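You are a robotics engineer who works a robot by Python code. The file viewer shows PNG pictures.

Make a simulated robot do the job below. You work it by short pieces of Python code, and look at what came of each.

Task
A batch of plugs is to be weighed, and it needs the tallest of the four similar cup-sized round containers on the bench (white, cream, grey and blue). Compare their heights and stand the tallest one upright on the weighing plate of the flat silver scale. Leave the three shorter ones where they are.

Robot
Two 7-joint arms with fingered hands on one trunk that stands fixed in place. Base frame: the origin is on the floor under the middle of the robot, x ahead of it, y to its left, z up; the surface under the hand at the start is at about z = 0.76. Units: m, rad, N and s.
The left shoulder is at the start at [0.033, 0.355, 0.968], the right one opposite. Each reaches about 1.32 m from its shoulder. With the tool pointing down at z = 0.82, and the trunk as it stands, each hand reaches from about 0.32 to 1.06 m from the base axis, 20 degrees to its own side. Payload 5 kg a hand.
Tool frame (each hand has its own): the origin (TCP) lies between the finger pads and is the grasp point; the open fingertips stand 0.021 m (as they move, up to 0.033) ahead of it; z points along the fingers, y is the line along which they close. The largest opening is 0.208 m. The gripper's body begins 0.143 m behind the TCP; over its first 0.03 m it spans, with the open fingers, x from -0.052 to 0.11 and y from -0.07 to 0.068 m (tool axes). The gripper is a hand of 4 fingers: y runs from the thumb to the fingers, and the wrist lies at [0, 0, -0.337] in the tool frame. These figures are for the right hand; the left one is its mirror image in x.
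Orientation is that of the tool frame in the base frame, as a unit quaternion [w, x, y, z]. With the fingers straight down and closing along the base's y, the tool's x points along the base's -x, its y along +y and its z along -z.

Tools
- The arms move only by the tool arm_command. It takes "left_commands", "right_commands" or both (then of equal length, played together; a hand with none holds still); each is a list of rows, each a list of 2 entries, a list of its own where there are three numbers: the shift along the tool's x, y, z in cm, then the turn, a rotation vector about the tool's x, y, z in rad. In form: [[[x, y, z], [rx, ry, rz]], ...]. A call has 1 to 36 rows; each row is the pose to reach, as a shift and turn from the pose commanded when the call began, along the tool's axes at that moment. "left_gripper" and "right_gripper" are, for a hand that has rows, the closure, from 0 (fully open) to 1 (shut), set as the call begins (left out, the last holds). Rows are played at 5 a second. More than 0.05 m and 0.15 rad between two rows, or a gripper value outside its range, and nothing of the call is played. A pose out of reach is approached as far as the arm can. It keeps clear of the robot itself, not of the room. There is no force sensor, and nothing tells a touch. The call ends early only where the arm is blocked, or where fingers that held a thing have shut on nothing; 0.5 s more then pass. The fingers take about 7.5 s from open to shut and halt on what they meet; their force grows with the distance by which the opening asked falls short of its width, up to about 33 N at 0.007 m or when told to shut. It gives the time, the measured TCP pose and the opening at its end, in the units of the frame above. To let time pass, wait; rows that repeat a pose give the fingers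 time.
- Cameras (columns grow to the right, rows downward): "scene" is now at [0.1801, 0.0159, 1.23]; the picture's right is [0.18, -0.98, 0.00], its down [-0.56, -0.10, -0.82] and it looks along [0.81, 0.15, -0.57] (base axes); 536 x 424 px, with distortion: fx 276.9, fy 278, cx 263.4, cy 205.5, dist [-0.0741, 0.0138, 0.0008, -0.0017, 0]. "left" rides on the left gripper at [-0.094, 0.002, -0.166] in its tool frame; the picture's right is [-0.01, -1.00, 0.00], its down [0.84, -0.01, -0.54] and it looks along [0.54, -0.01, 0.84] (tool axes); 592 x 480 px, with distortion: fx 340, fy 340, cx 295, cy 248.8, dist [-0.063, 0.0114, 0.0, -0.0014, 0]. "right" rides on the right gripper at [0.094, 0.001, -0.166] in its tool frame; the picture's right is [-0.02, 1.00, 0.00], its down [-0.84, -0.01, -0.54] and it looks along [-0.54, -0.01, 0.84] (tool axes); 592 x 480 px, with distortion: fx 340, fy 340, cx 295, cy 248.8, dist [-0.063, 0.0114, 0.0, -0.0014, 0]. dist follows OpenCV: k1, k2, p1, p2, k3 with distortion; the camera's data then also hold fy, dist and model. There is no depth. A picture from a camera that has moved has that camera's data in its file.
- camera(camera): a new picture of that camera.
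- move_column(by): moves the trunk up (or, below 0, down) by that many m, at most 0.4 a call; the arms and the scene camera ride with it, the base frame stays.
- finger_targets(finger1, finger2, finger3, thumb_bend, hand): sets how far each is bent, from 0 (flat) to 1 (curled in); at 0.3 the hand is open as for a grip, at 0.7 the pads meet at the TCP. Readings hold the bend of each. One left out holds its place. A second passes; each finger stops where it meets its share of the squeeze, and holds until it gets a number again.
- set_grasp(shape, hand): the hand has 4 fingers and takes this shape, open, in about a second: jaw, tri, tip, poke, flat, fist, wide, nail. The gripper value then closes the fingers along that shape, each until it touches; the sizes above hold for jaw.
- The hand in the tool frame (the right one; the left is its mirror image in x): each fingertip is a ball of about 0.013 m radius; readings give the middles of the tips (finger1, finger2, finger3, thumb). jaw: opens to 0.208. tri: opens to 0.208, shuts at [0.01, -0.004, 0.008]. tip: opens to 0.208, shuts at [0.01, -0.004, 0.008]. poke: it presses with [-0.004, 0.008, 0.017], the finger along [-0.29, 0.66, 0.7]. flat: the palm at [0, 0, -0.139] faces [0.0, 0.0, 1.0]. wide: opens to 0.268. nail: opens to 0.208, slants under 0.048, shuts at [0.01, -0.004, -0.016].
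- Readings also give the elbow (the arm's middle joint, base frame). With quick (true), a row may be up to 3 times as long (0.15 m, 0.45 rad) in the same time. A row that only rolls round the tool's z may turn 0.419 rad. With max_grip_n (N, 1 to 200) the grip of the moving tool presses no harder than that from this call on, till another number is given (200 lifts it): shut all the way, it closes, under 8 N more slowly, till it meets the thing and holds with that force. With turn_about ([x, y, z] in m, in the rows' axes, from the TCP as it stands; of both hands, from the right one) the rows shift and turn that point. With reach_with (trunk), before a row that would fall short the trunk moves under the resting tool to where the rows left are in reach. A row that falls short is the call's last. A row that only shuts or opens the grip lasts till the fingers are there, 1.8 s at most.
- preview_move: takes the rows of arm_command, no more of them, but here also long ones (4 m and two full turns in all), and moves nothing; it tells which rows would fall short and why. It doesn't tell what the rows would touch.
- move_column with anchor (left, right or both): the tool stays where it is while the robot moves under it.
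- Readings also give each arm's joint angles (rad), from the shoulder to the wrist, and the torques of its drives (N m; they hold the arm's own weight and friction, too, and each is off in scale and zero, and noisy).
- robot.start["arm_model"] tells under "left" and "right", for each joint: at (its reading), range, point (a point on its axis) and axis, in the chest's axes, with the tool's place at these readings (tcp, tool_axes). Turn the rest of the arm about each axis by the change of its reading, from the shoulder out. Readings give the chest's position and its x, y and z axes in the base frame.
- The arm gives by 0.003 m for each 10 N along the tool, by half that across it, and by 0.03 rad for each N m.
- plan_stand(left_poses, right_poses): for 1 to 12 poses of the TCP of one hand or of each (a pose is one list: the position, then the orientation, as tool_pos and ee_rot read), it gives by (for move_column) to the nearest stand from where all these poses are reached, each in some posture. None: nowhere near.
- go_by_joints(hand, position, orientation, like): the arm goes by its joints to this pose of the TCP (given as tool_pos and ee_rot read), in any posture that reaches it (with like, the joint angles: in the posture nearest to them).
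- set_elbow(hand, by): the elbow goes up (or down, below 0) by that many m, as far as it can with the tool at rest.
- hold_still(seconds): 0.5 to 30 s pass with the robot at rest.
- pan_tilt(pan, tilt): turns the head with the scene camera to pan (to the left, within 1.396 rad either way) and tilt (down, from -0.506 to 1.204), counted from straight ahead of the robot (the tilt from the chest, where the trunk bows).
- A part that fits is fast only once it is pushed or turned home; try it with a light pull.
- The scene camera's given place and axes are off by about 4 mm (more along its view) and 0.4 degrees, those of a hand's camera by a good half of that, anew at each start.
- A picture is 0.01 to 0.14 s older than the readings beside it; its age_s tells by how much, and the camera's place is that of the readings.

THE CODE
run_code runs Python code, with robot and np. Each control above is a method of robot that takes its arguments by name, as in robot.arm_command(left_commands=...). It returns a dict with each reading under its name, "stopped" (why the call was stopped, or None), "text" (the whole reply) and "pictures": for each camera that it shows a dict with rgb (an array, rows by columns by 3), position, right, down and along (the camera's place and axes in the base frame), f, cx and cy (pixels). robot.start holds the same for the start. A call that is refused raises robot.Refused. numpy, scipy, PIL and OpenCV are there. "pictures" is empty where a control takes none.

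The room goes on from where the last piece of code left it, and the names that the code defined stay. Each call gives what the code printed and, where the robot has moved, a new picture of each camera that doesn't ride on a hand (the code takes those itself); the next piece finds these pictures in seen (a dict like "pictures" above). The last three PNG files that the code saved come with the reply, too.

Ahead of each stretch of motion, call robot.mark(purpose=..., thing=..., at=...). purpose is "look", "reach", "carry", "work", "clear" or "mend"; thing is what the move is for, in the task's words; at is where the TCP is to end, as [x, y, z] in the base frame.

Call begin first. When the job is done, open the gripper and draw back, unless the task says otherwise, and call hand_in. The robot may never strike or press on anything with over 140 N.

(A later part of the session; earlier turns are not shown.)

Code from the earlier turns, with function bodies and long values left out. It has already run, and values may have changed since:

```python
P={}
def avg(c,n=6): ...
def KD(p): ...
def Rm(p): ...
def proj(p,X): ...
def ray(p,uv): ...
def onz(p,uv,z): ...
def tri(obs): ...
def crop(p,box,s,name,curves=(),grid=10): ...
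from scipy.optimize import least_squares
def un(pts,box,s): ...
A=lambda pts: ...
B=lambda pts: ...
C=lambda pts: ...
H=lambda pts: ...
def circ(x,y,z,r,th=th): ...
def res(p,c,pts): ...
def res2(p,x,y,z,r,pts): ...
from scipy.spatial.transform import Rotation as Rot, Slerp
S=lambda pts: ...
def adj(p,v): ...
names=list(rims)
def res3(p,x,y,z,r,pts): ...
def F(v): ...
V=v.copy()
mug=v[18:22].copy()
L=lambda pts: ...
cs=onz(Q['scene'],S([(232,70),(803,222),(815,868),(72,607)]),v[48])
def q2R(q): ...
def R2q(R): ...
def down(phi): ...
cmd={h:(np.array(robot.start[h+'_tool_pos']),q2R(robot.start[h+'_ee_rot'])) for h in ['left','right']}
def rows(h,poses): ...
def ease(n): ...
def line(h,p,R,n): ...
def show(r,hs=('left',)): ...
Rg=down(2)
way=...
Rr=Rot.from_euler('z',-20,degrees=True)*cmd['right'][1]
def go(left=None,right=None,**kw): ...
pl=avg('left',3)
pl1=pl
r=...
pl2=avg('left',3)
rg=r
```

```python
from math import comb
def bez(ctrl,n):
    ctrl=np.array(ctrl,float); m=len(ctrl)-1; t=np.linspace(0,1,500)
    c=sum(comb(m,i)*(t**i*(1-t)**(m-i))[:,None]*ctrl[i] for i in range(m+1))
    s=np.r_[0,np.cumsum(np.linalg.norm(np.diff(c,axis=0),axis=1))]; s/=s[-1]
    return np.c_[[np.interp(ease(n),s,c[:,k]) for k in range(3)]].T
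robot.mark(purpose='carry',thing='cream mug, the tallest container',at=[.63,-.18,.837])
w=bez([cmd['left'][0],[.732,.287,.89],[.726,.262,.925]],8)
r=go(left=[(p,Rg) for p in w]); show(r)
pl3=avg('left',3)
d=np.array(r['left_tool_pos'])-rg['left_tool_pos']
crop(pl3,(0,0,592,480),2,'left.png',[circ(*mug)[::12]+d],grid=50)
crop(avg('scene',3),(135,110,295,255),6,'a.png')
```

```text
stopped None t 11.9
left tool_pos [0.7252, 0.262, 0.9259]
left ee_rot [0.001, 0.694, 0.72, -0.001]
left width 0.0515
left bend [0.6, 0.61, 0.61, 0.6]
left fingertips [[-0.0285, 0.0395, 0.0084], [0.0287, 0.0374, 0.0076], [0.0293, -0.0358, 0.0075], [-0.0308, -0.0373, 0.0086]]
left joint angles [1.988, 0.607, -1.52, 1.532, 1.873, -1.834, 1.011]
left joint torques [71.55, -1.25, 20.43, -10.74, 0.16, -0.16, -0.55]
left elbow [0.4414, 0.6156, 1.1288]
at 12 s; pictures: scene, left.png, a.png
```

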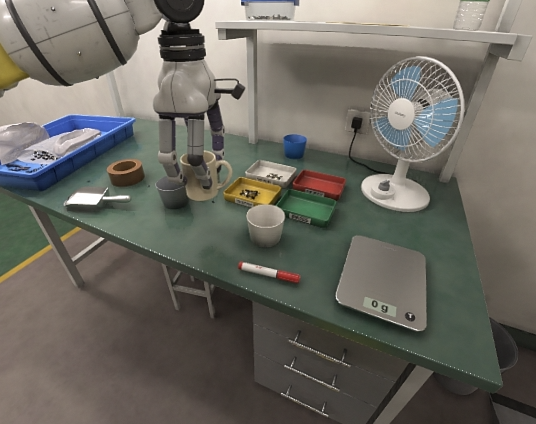

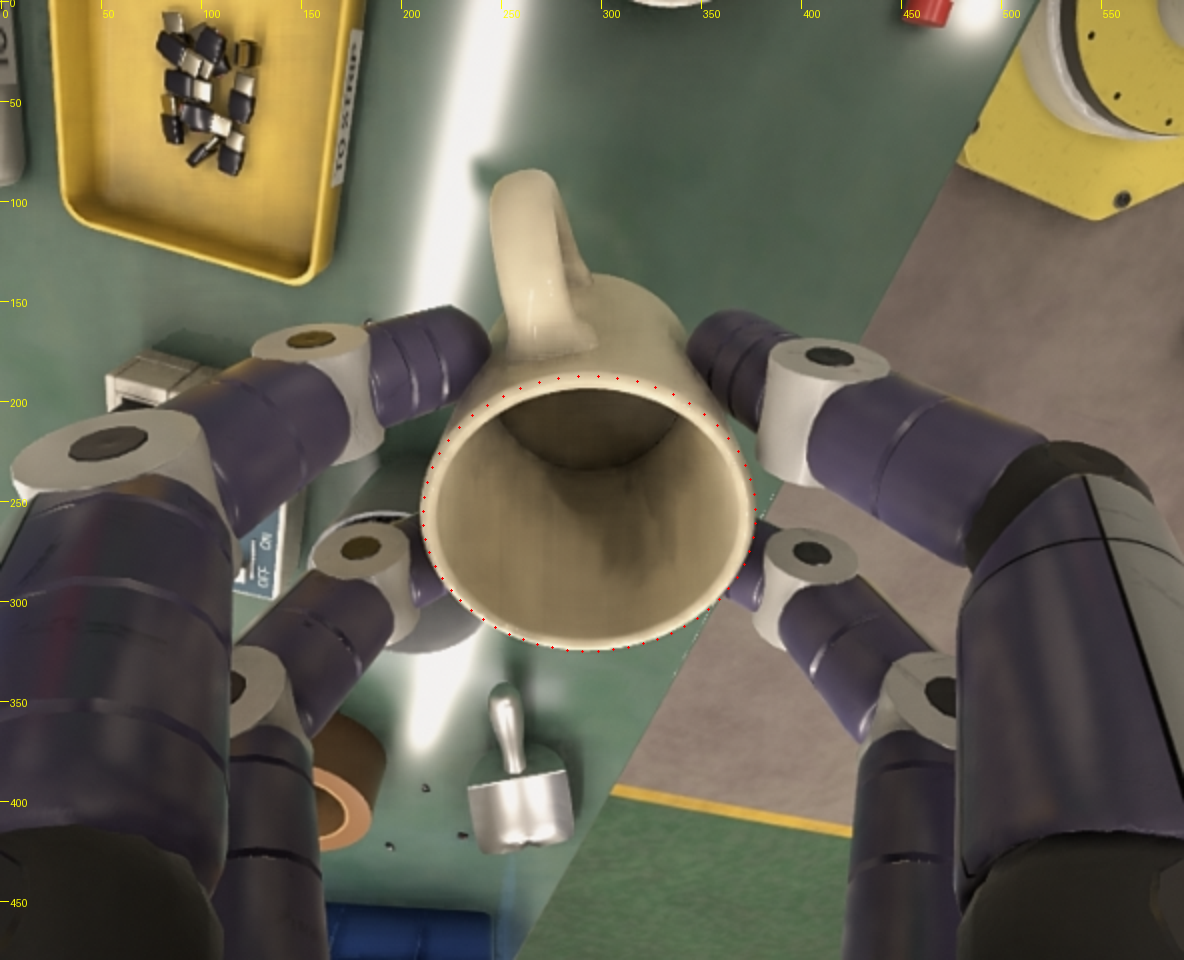

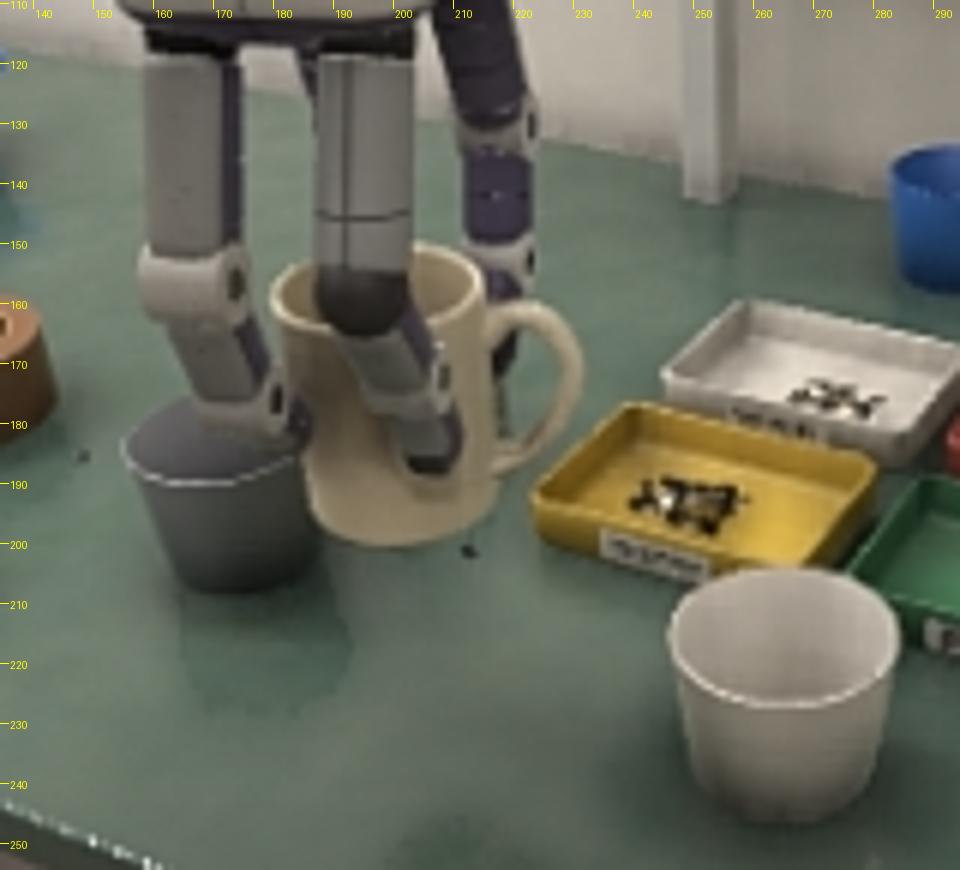

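```python
w=bez([cmd['left'][0],[.712,.2,.96],[.65,-.09,.95],[.631,-.18,.95],[.631,-.18,.855]],20)
print(w.round(3))
r=go(left=[(p,Rg) for p in w]); show(r)
pl4=avg('left',3); ps4=avg('scene',3)
d=np.array(r['left_tool_pos'])-rg['left_tool_pos']
crop(pl4,(0,0,592,480),2,'left.png',[circ(*mug)[::12]+d,V[40:].reshape(-1,3),cs],grid=50)
crop(ps4,(315,175,455,340),6,'a.png')
```

```text
[[ 0.725  0.259  0.927]
 [ 0.723  0.249  0.93 ]
 [ 0.72   0.234  0.935]
 [ 0.715  0.213  0.939]
 [ 0.71   0.188  0.942]
 [ 0.703  0.159  0.945]
 [ 0.697  0.127  0.947]
 [ 0.689  0.093  0.948]
 [ 0.682  0.057  0.948]
 [ 0.674  0.02   0.947]
 [ 0.666 -0.016  0.946]
 [ 0.658 -0.052  0.942]
 [ 0.651 -0.086  0.937]
 [ 0.644 -0.117  0.93 ]
 [ 0.639 -0.144  0.919]
 [ 0.634 -0.164  0.903]
 [ 0.632 -0.175  0.885]
 [ 0.631 -0.179  0.869]
 [ 0.631 -0.18   0.859]
 [ 0.631 -0.18   0.855]]
stopped None t 16.3
left tool_pos [0.6292, -0.179, 0.8539]
left ee_rot [0.001, 0.694, 0.72, 0.0]
left width 0.0509
left bend [0.6, 0.61, 0.61, 0.6]
left fingertips [[-0.0285, 0.0395, 0.0084], [0.0287, 0.0374, 0.0076], [0.0293, -0.0358, 0.0075], [-0.0308, -0.0373, 0.0086]]
left joint angles [2.005, -0.089, -1.606, 1.274, 1.957, -1.614, 1.403]
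left joint torques [67.72, 13.64, 20.4, -13.45, 0.18, -0.26, -0.33]
left elbow [0.5004, 0.2711, 1.1546]
at 16 s; pictures: scene, left.png, a.png
```

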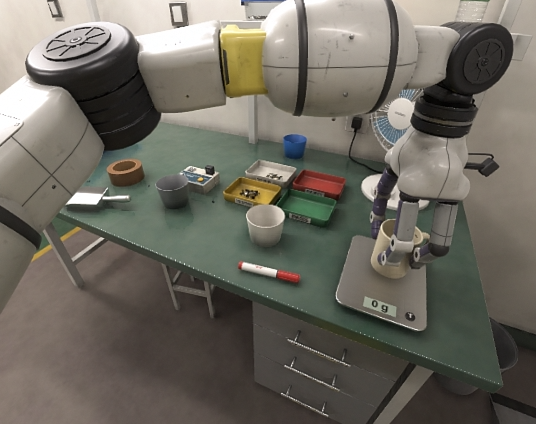

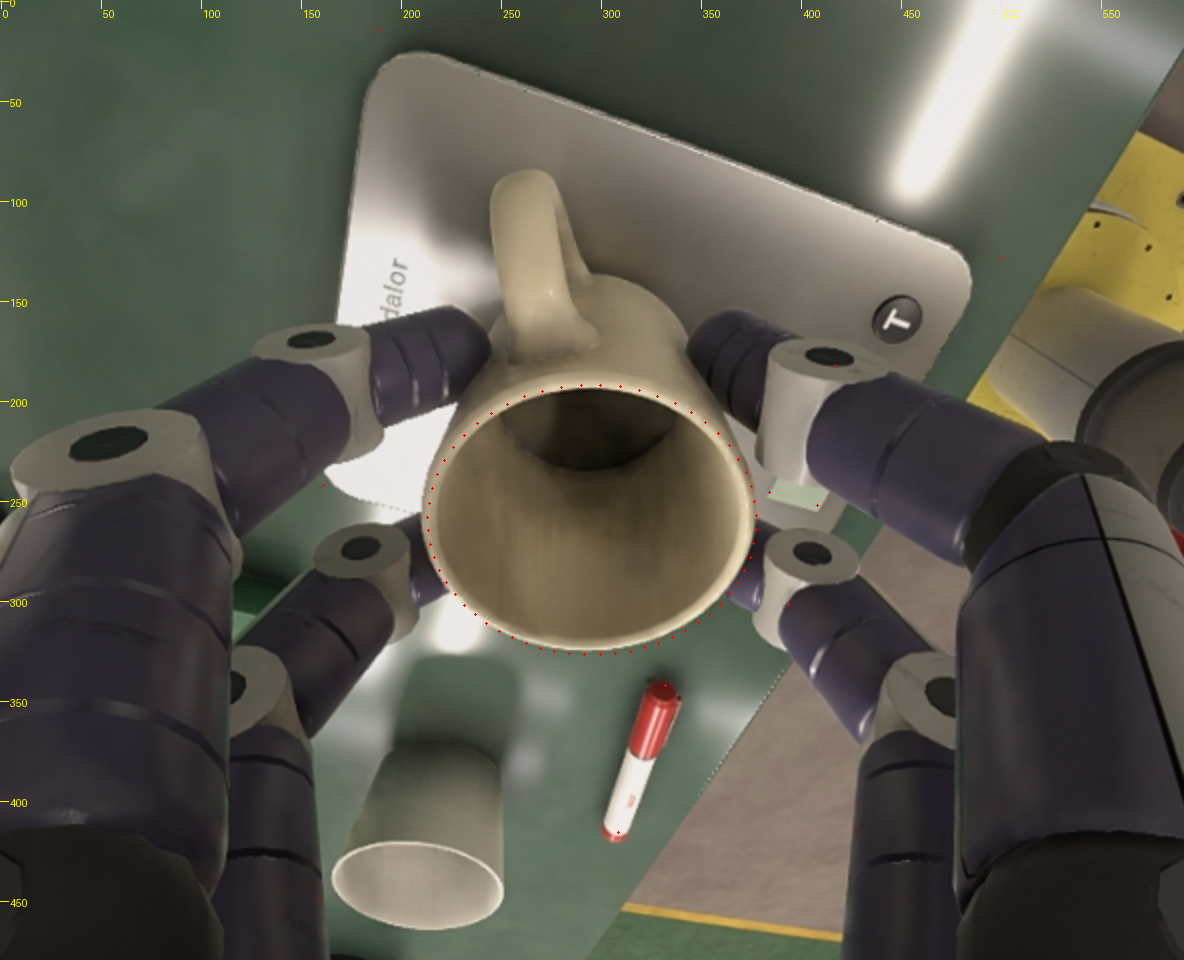

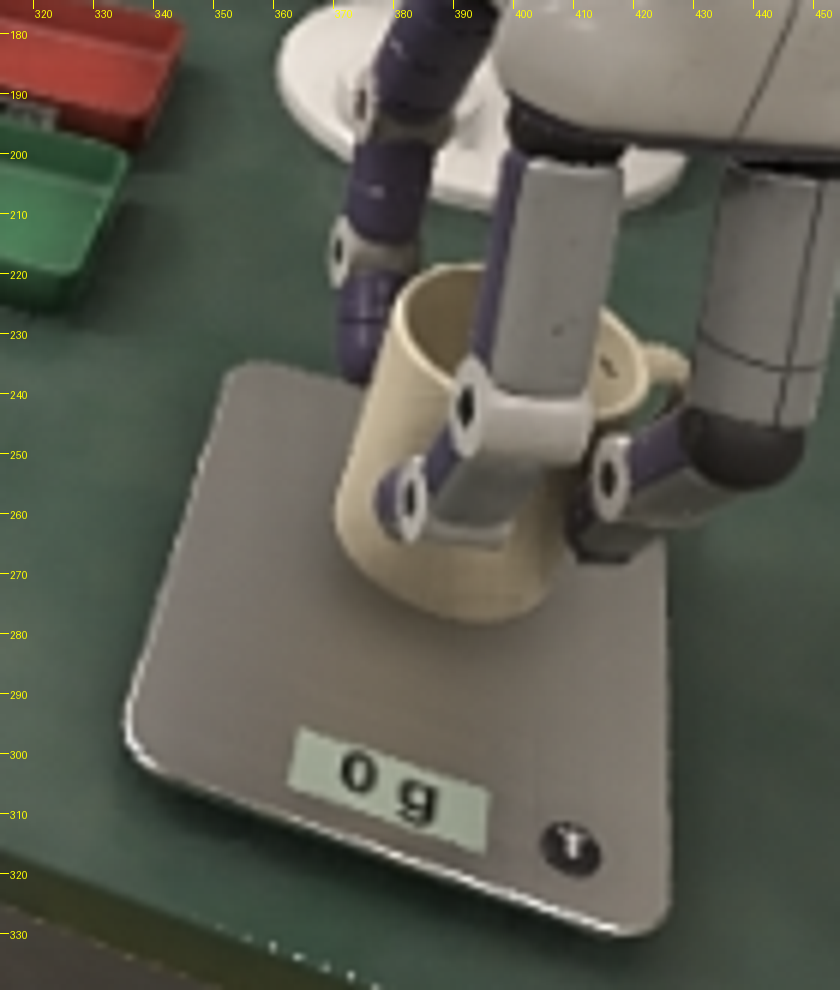

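```python
def adjL(p,v):
    T=Rm(p).T@Rm(P['left']); return adj(p,np.r_[T@v[:3],T@v[3:6]])
extra=[(0,H([(615,836)])[0]),(1,H([(663,688)])[0]),(2,H([(768,498)])[0]),(4,H([(817,511)])[0])]
rim1=H([(467,385),(490,318),(545,279),(585,273),(640,287),(685,330),(702,385),(675,450),(585,490),(500,457)])
rim2=H([(420,515),(450,432),(520,384),(590,372),(670,390),(730,445),(755,520),(715,605),(588,650),(470,610)])
rimw=H([(332,876),(360,849),(410,841),(470,855),(503,890),(480,920),(430,929),(365,912)])
def F2(v):
    out=[F(v[:-3])]; l4=adjL(pl4,v[6:12])
    for i,uv in extra: out.append((proj(l4,v[40+3*i:43+3*i])[0]-uv)/1.)
    out.append((proj(l4,v[-3:])[0]-H([(897,319)])[0])/.7); out.append((proj(adj(P['scene'],v[:6]),v[-3:])[0]-S([(682,732)])[0])/.5)
    out.append(res3(adjL(pl1,v[6:12]),*v[18:22],rim1)/1.);out.append(res3(adjL(pl2,v[6:12]),*v[18:22],rim2)/1.5); out.append(res3(l4,*v[23:27],rimw)/1.)
    return np.concatenate(out)
s=least_squares(F2,np.r_[V,.517,-.208,.774],x_scale=.01); v=s.x
print(v[:18].reshape(3,6).round(4),np.sqrt((s.fun**2).mean()))
for i,k in enumerate(names): print(k,v[18+5*i:23+5*i].round(4),'h',(v[20+5*i]-v[38]).round(4))
print('table',v[38]); print(v[40:].reshape(-1,3).round(4)); V2=v.copy()
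```

```text
[[ 0.0059 -0.0024 -0.0012 -0.0036  0.0043 -0.0086]
 [ 0.0016 -0.0011 -0.0006  0.0009  0.004  -0.0023]
 [ 0.0007 -0.0007  0.0011 -0.0011 -0.0027 -0.0036]] 0.5918411585132569
cream [0.7335 0.2838 0.8563 0.0396 0.0368] h 0.0932
white [0.7097 0.0986 0.8287 0.0461 0.0381] h 0.0656
grey [0.8149 0.3871 0.8322 0.0458 0.0348] h 0.0691
blue [1.2042 0.0657 0.8338 0.0458 0.0338] h 0.0707
table 0.7630695616492987
[[ 5.979e-01  1.395e-01  7.697e-01]
 [ 5.828e-01 -2.000e-04  7.690e-01]
 [ 5.527e-01 -1.276e-01  7.768e-01]
 [ 5.377e-01 -1.854e-01  7.754e-01]
 [ 5.300e-01 -1.216e-01  7.759e-01]
 [ 5.188e-01 -2.069e-01  7.760e-01]]
at 16 s; pictures: none, as the robot has not moved
```

```python
r=go(left=line('left',[.631,-.18,.8362],Rg,5)); show(r)
pl5=avg('left',3); ps5=avg('scene',3)
crop(pl5,(0,0,592,480),2,'left.png',grid=50)
crop(ps5,(315,175,455,340),6,'a.png')
```

```text
stopped None t 17.8
left tool_pos [0.6303, -0.1797, 0.8411]
left ee_rot [0.002, 0.694, 0.72, -0.003]
left width 0.051
left bend [0.6, 0.61, 0.61, 0.6]
left fingertips [[-0.0285, 0.0395, 0.0084], [0.0287, 0.0374, 0.0076], [0.0293, -0.0358, 0.0075], [-0.03, -0.0378, 0.0083]]
left joint angles [1.988, -0.084, -1.611, 1.29, 1.944, -1.6, 1.408]
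left joint torques [63.98, 11.06, 17.2, -10.76, -0.05, -0.25, -0.46]
left elbow [0.5055, 0.2745, 1.1479]
at 18 s; pictures: scene, left.png, a.png
```

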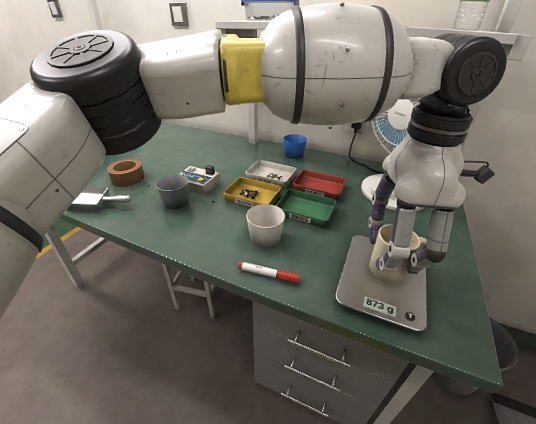

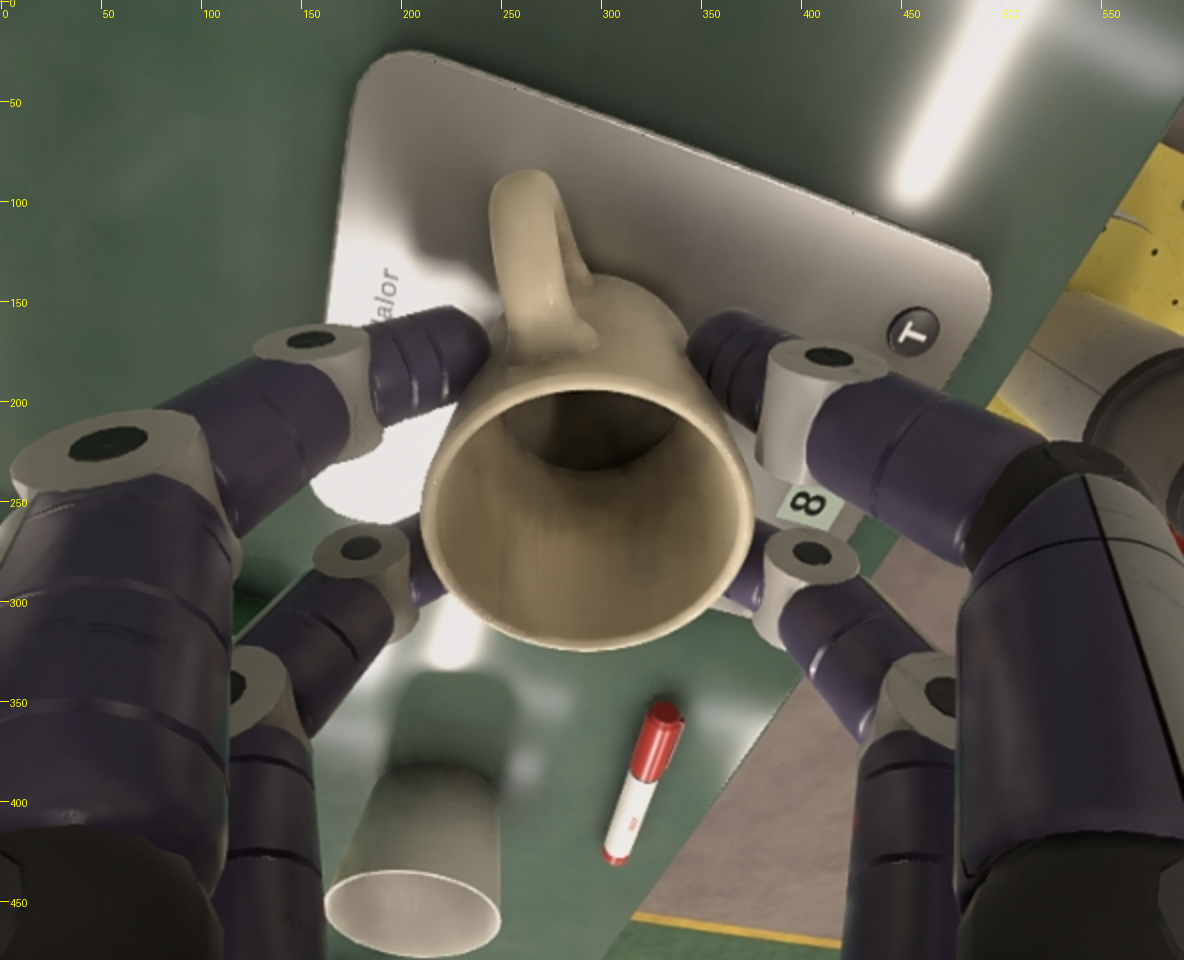

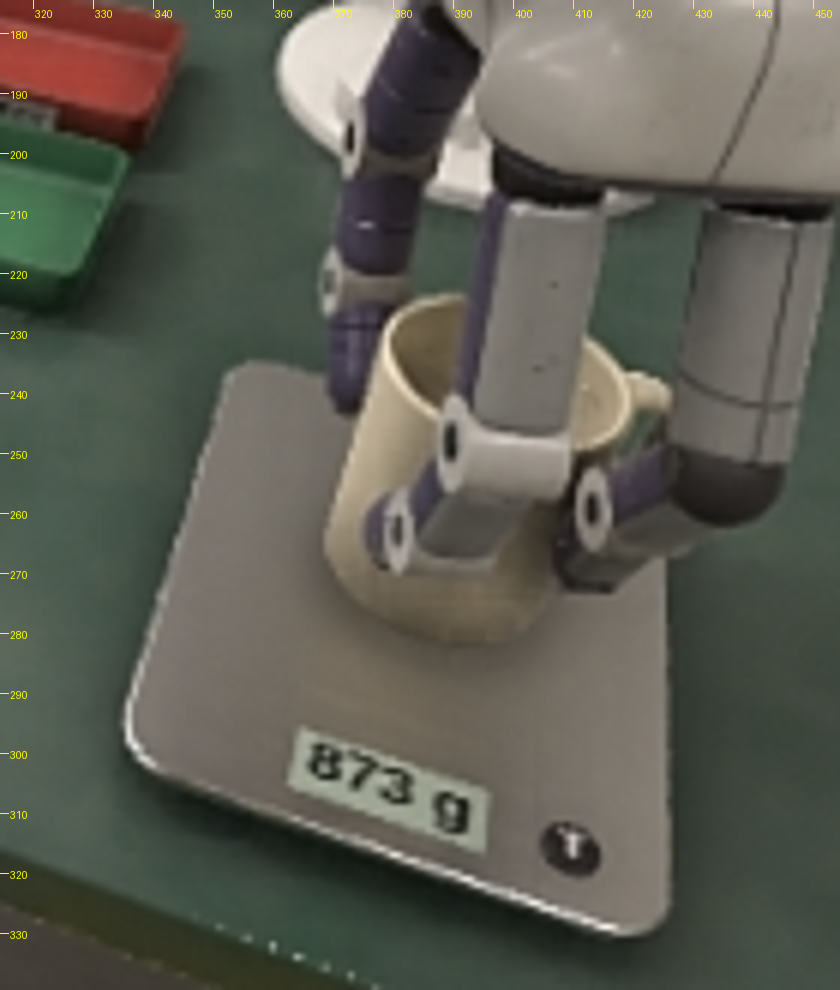

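```python
end=[.63,-.07,.99]
robot.mark(purpose='clear',thing='cream mug, the tallest container',at=end)
w=[np.array([.631,-.18,z]) for z in np.linspace(.8372,.8412,5)]+list(bez([[.631,-.18,.8412],[.631,-.18,.93],[.631,-.18,.98],end],16))
r=go(left=[(p,Rg) for p in w],left_gripper=0.2); show(r)
pl6=avg('left',3); ps6=avg('scene',3)
crop(pl6,(0,0,592,480),2,'left.png',grid=50)
crop(ps6,(315,175,455,340),6,'a.png')
crop(adj(ps6,V2[:6]),(90,110,450,340),3,'b.png',[circ(*V2[18+5*i:22+5*i])[::30] for i in range(1,4)],grid=0)
```

```text
stopped None t 23.7
left tool_pos [0.6279, -0.0709, 0.9902]
left ee_rot [0.001, 0.694, 0.72, 0.0]
left width 0.1659
left bend [0.38, 0.38, 0.38, 0.38]
left fingertips [[-0.0287, 0.0955, 0.0091], [0.029, 0.0951, 0.009], [0.0288, -0.0958, 0.0076], [-0.0287, -0.0964, 0.008]]
left joint angles [2.122, 0.091, -1.508, 1.339, 2.04, -1.775, 1.351]
left joint torques [65.37, 10.03, 17.81, -14.38, -0.06, -0.25, -0.34]
left elbow [0.4797, 0.3624, 1.215]
at 24 s; pictures: scene, left.png, a.png, b.png
```

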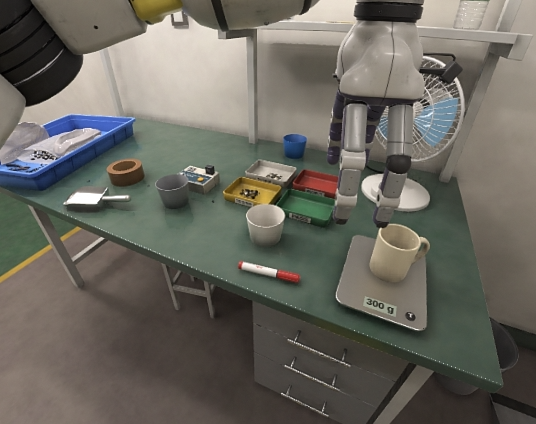

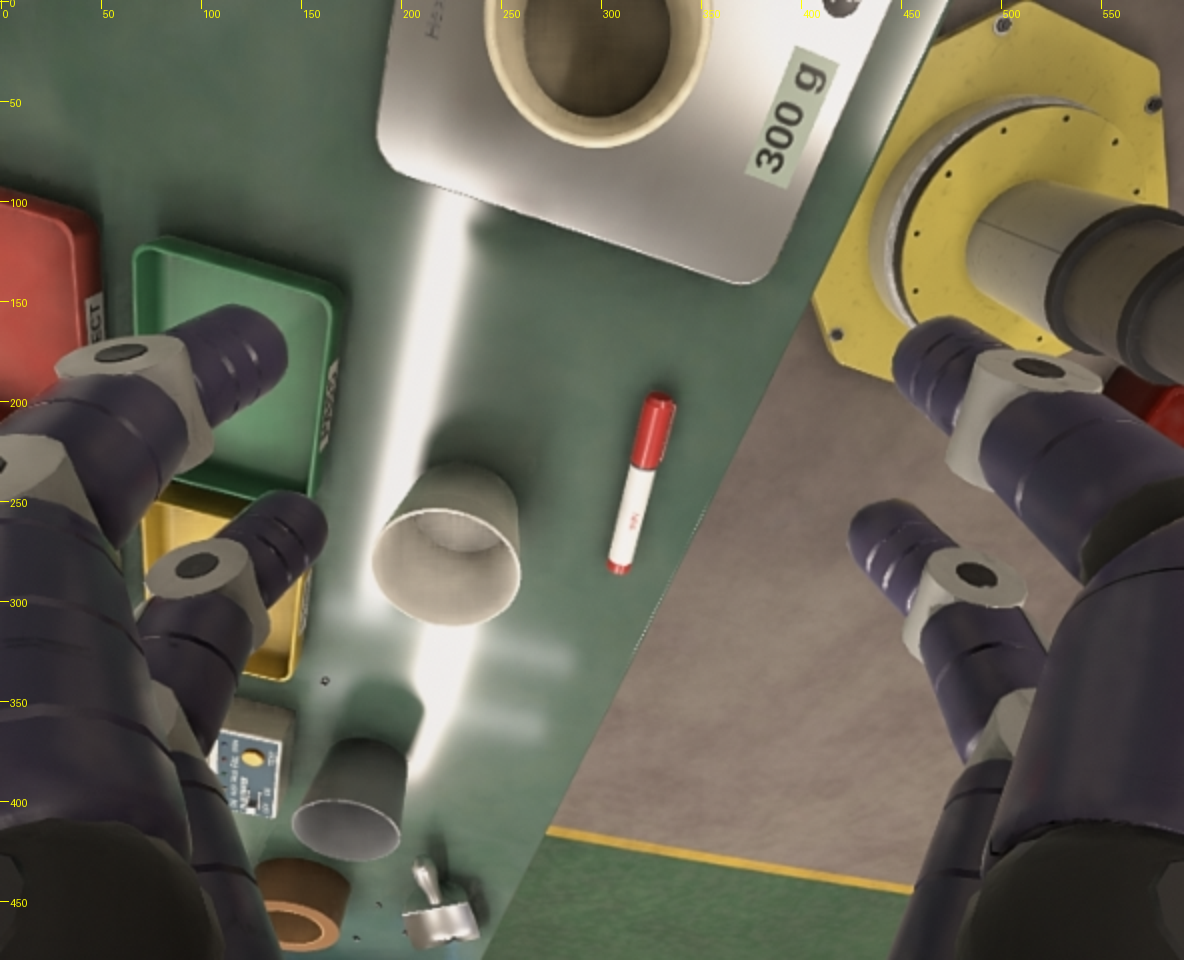

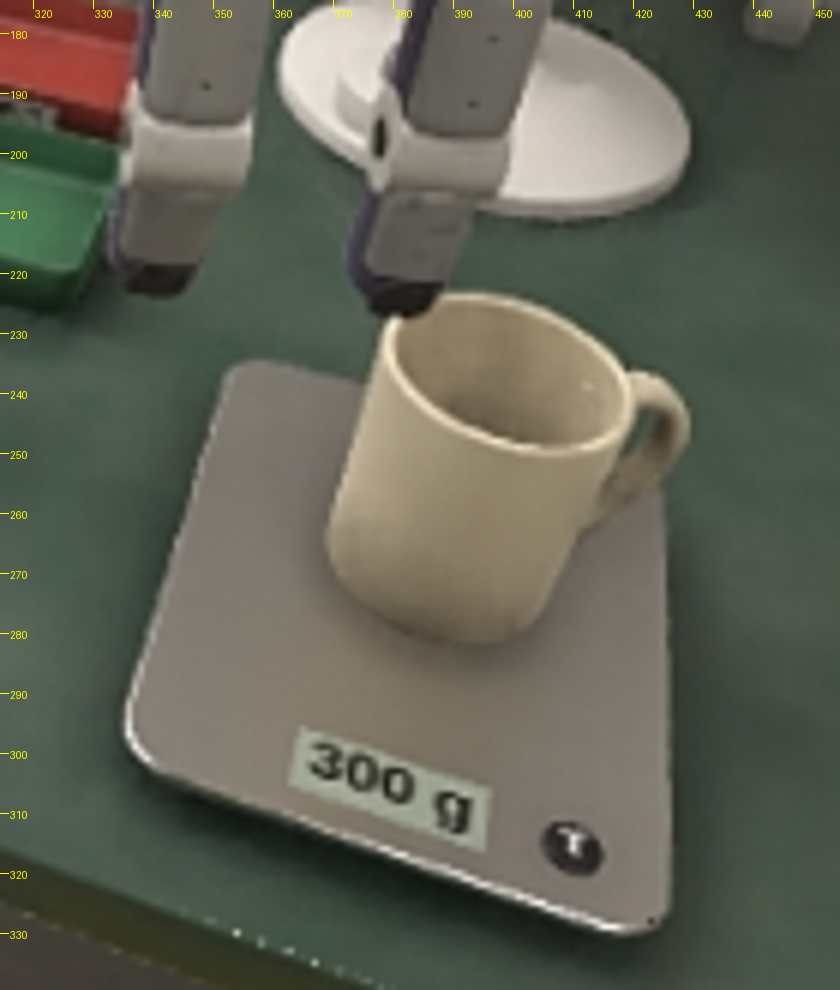

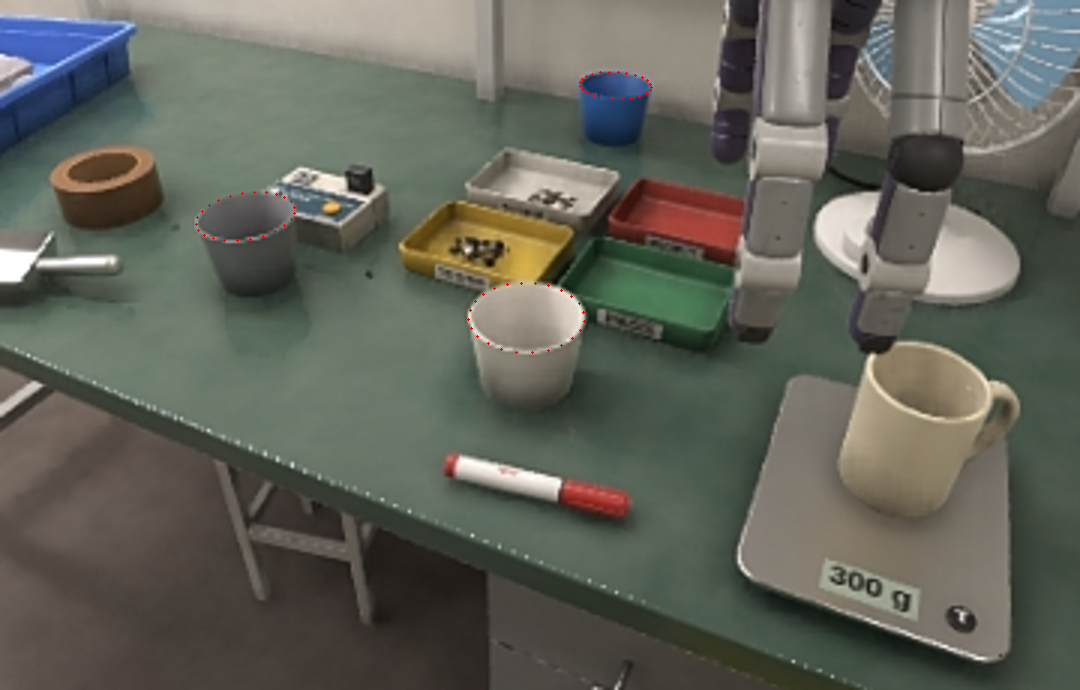

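Request:
hand_in()

```text
Handed in.
```

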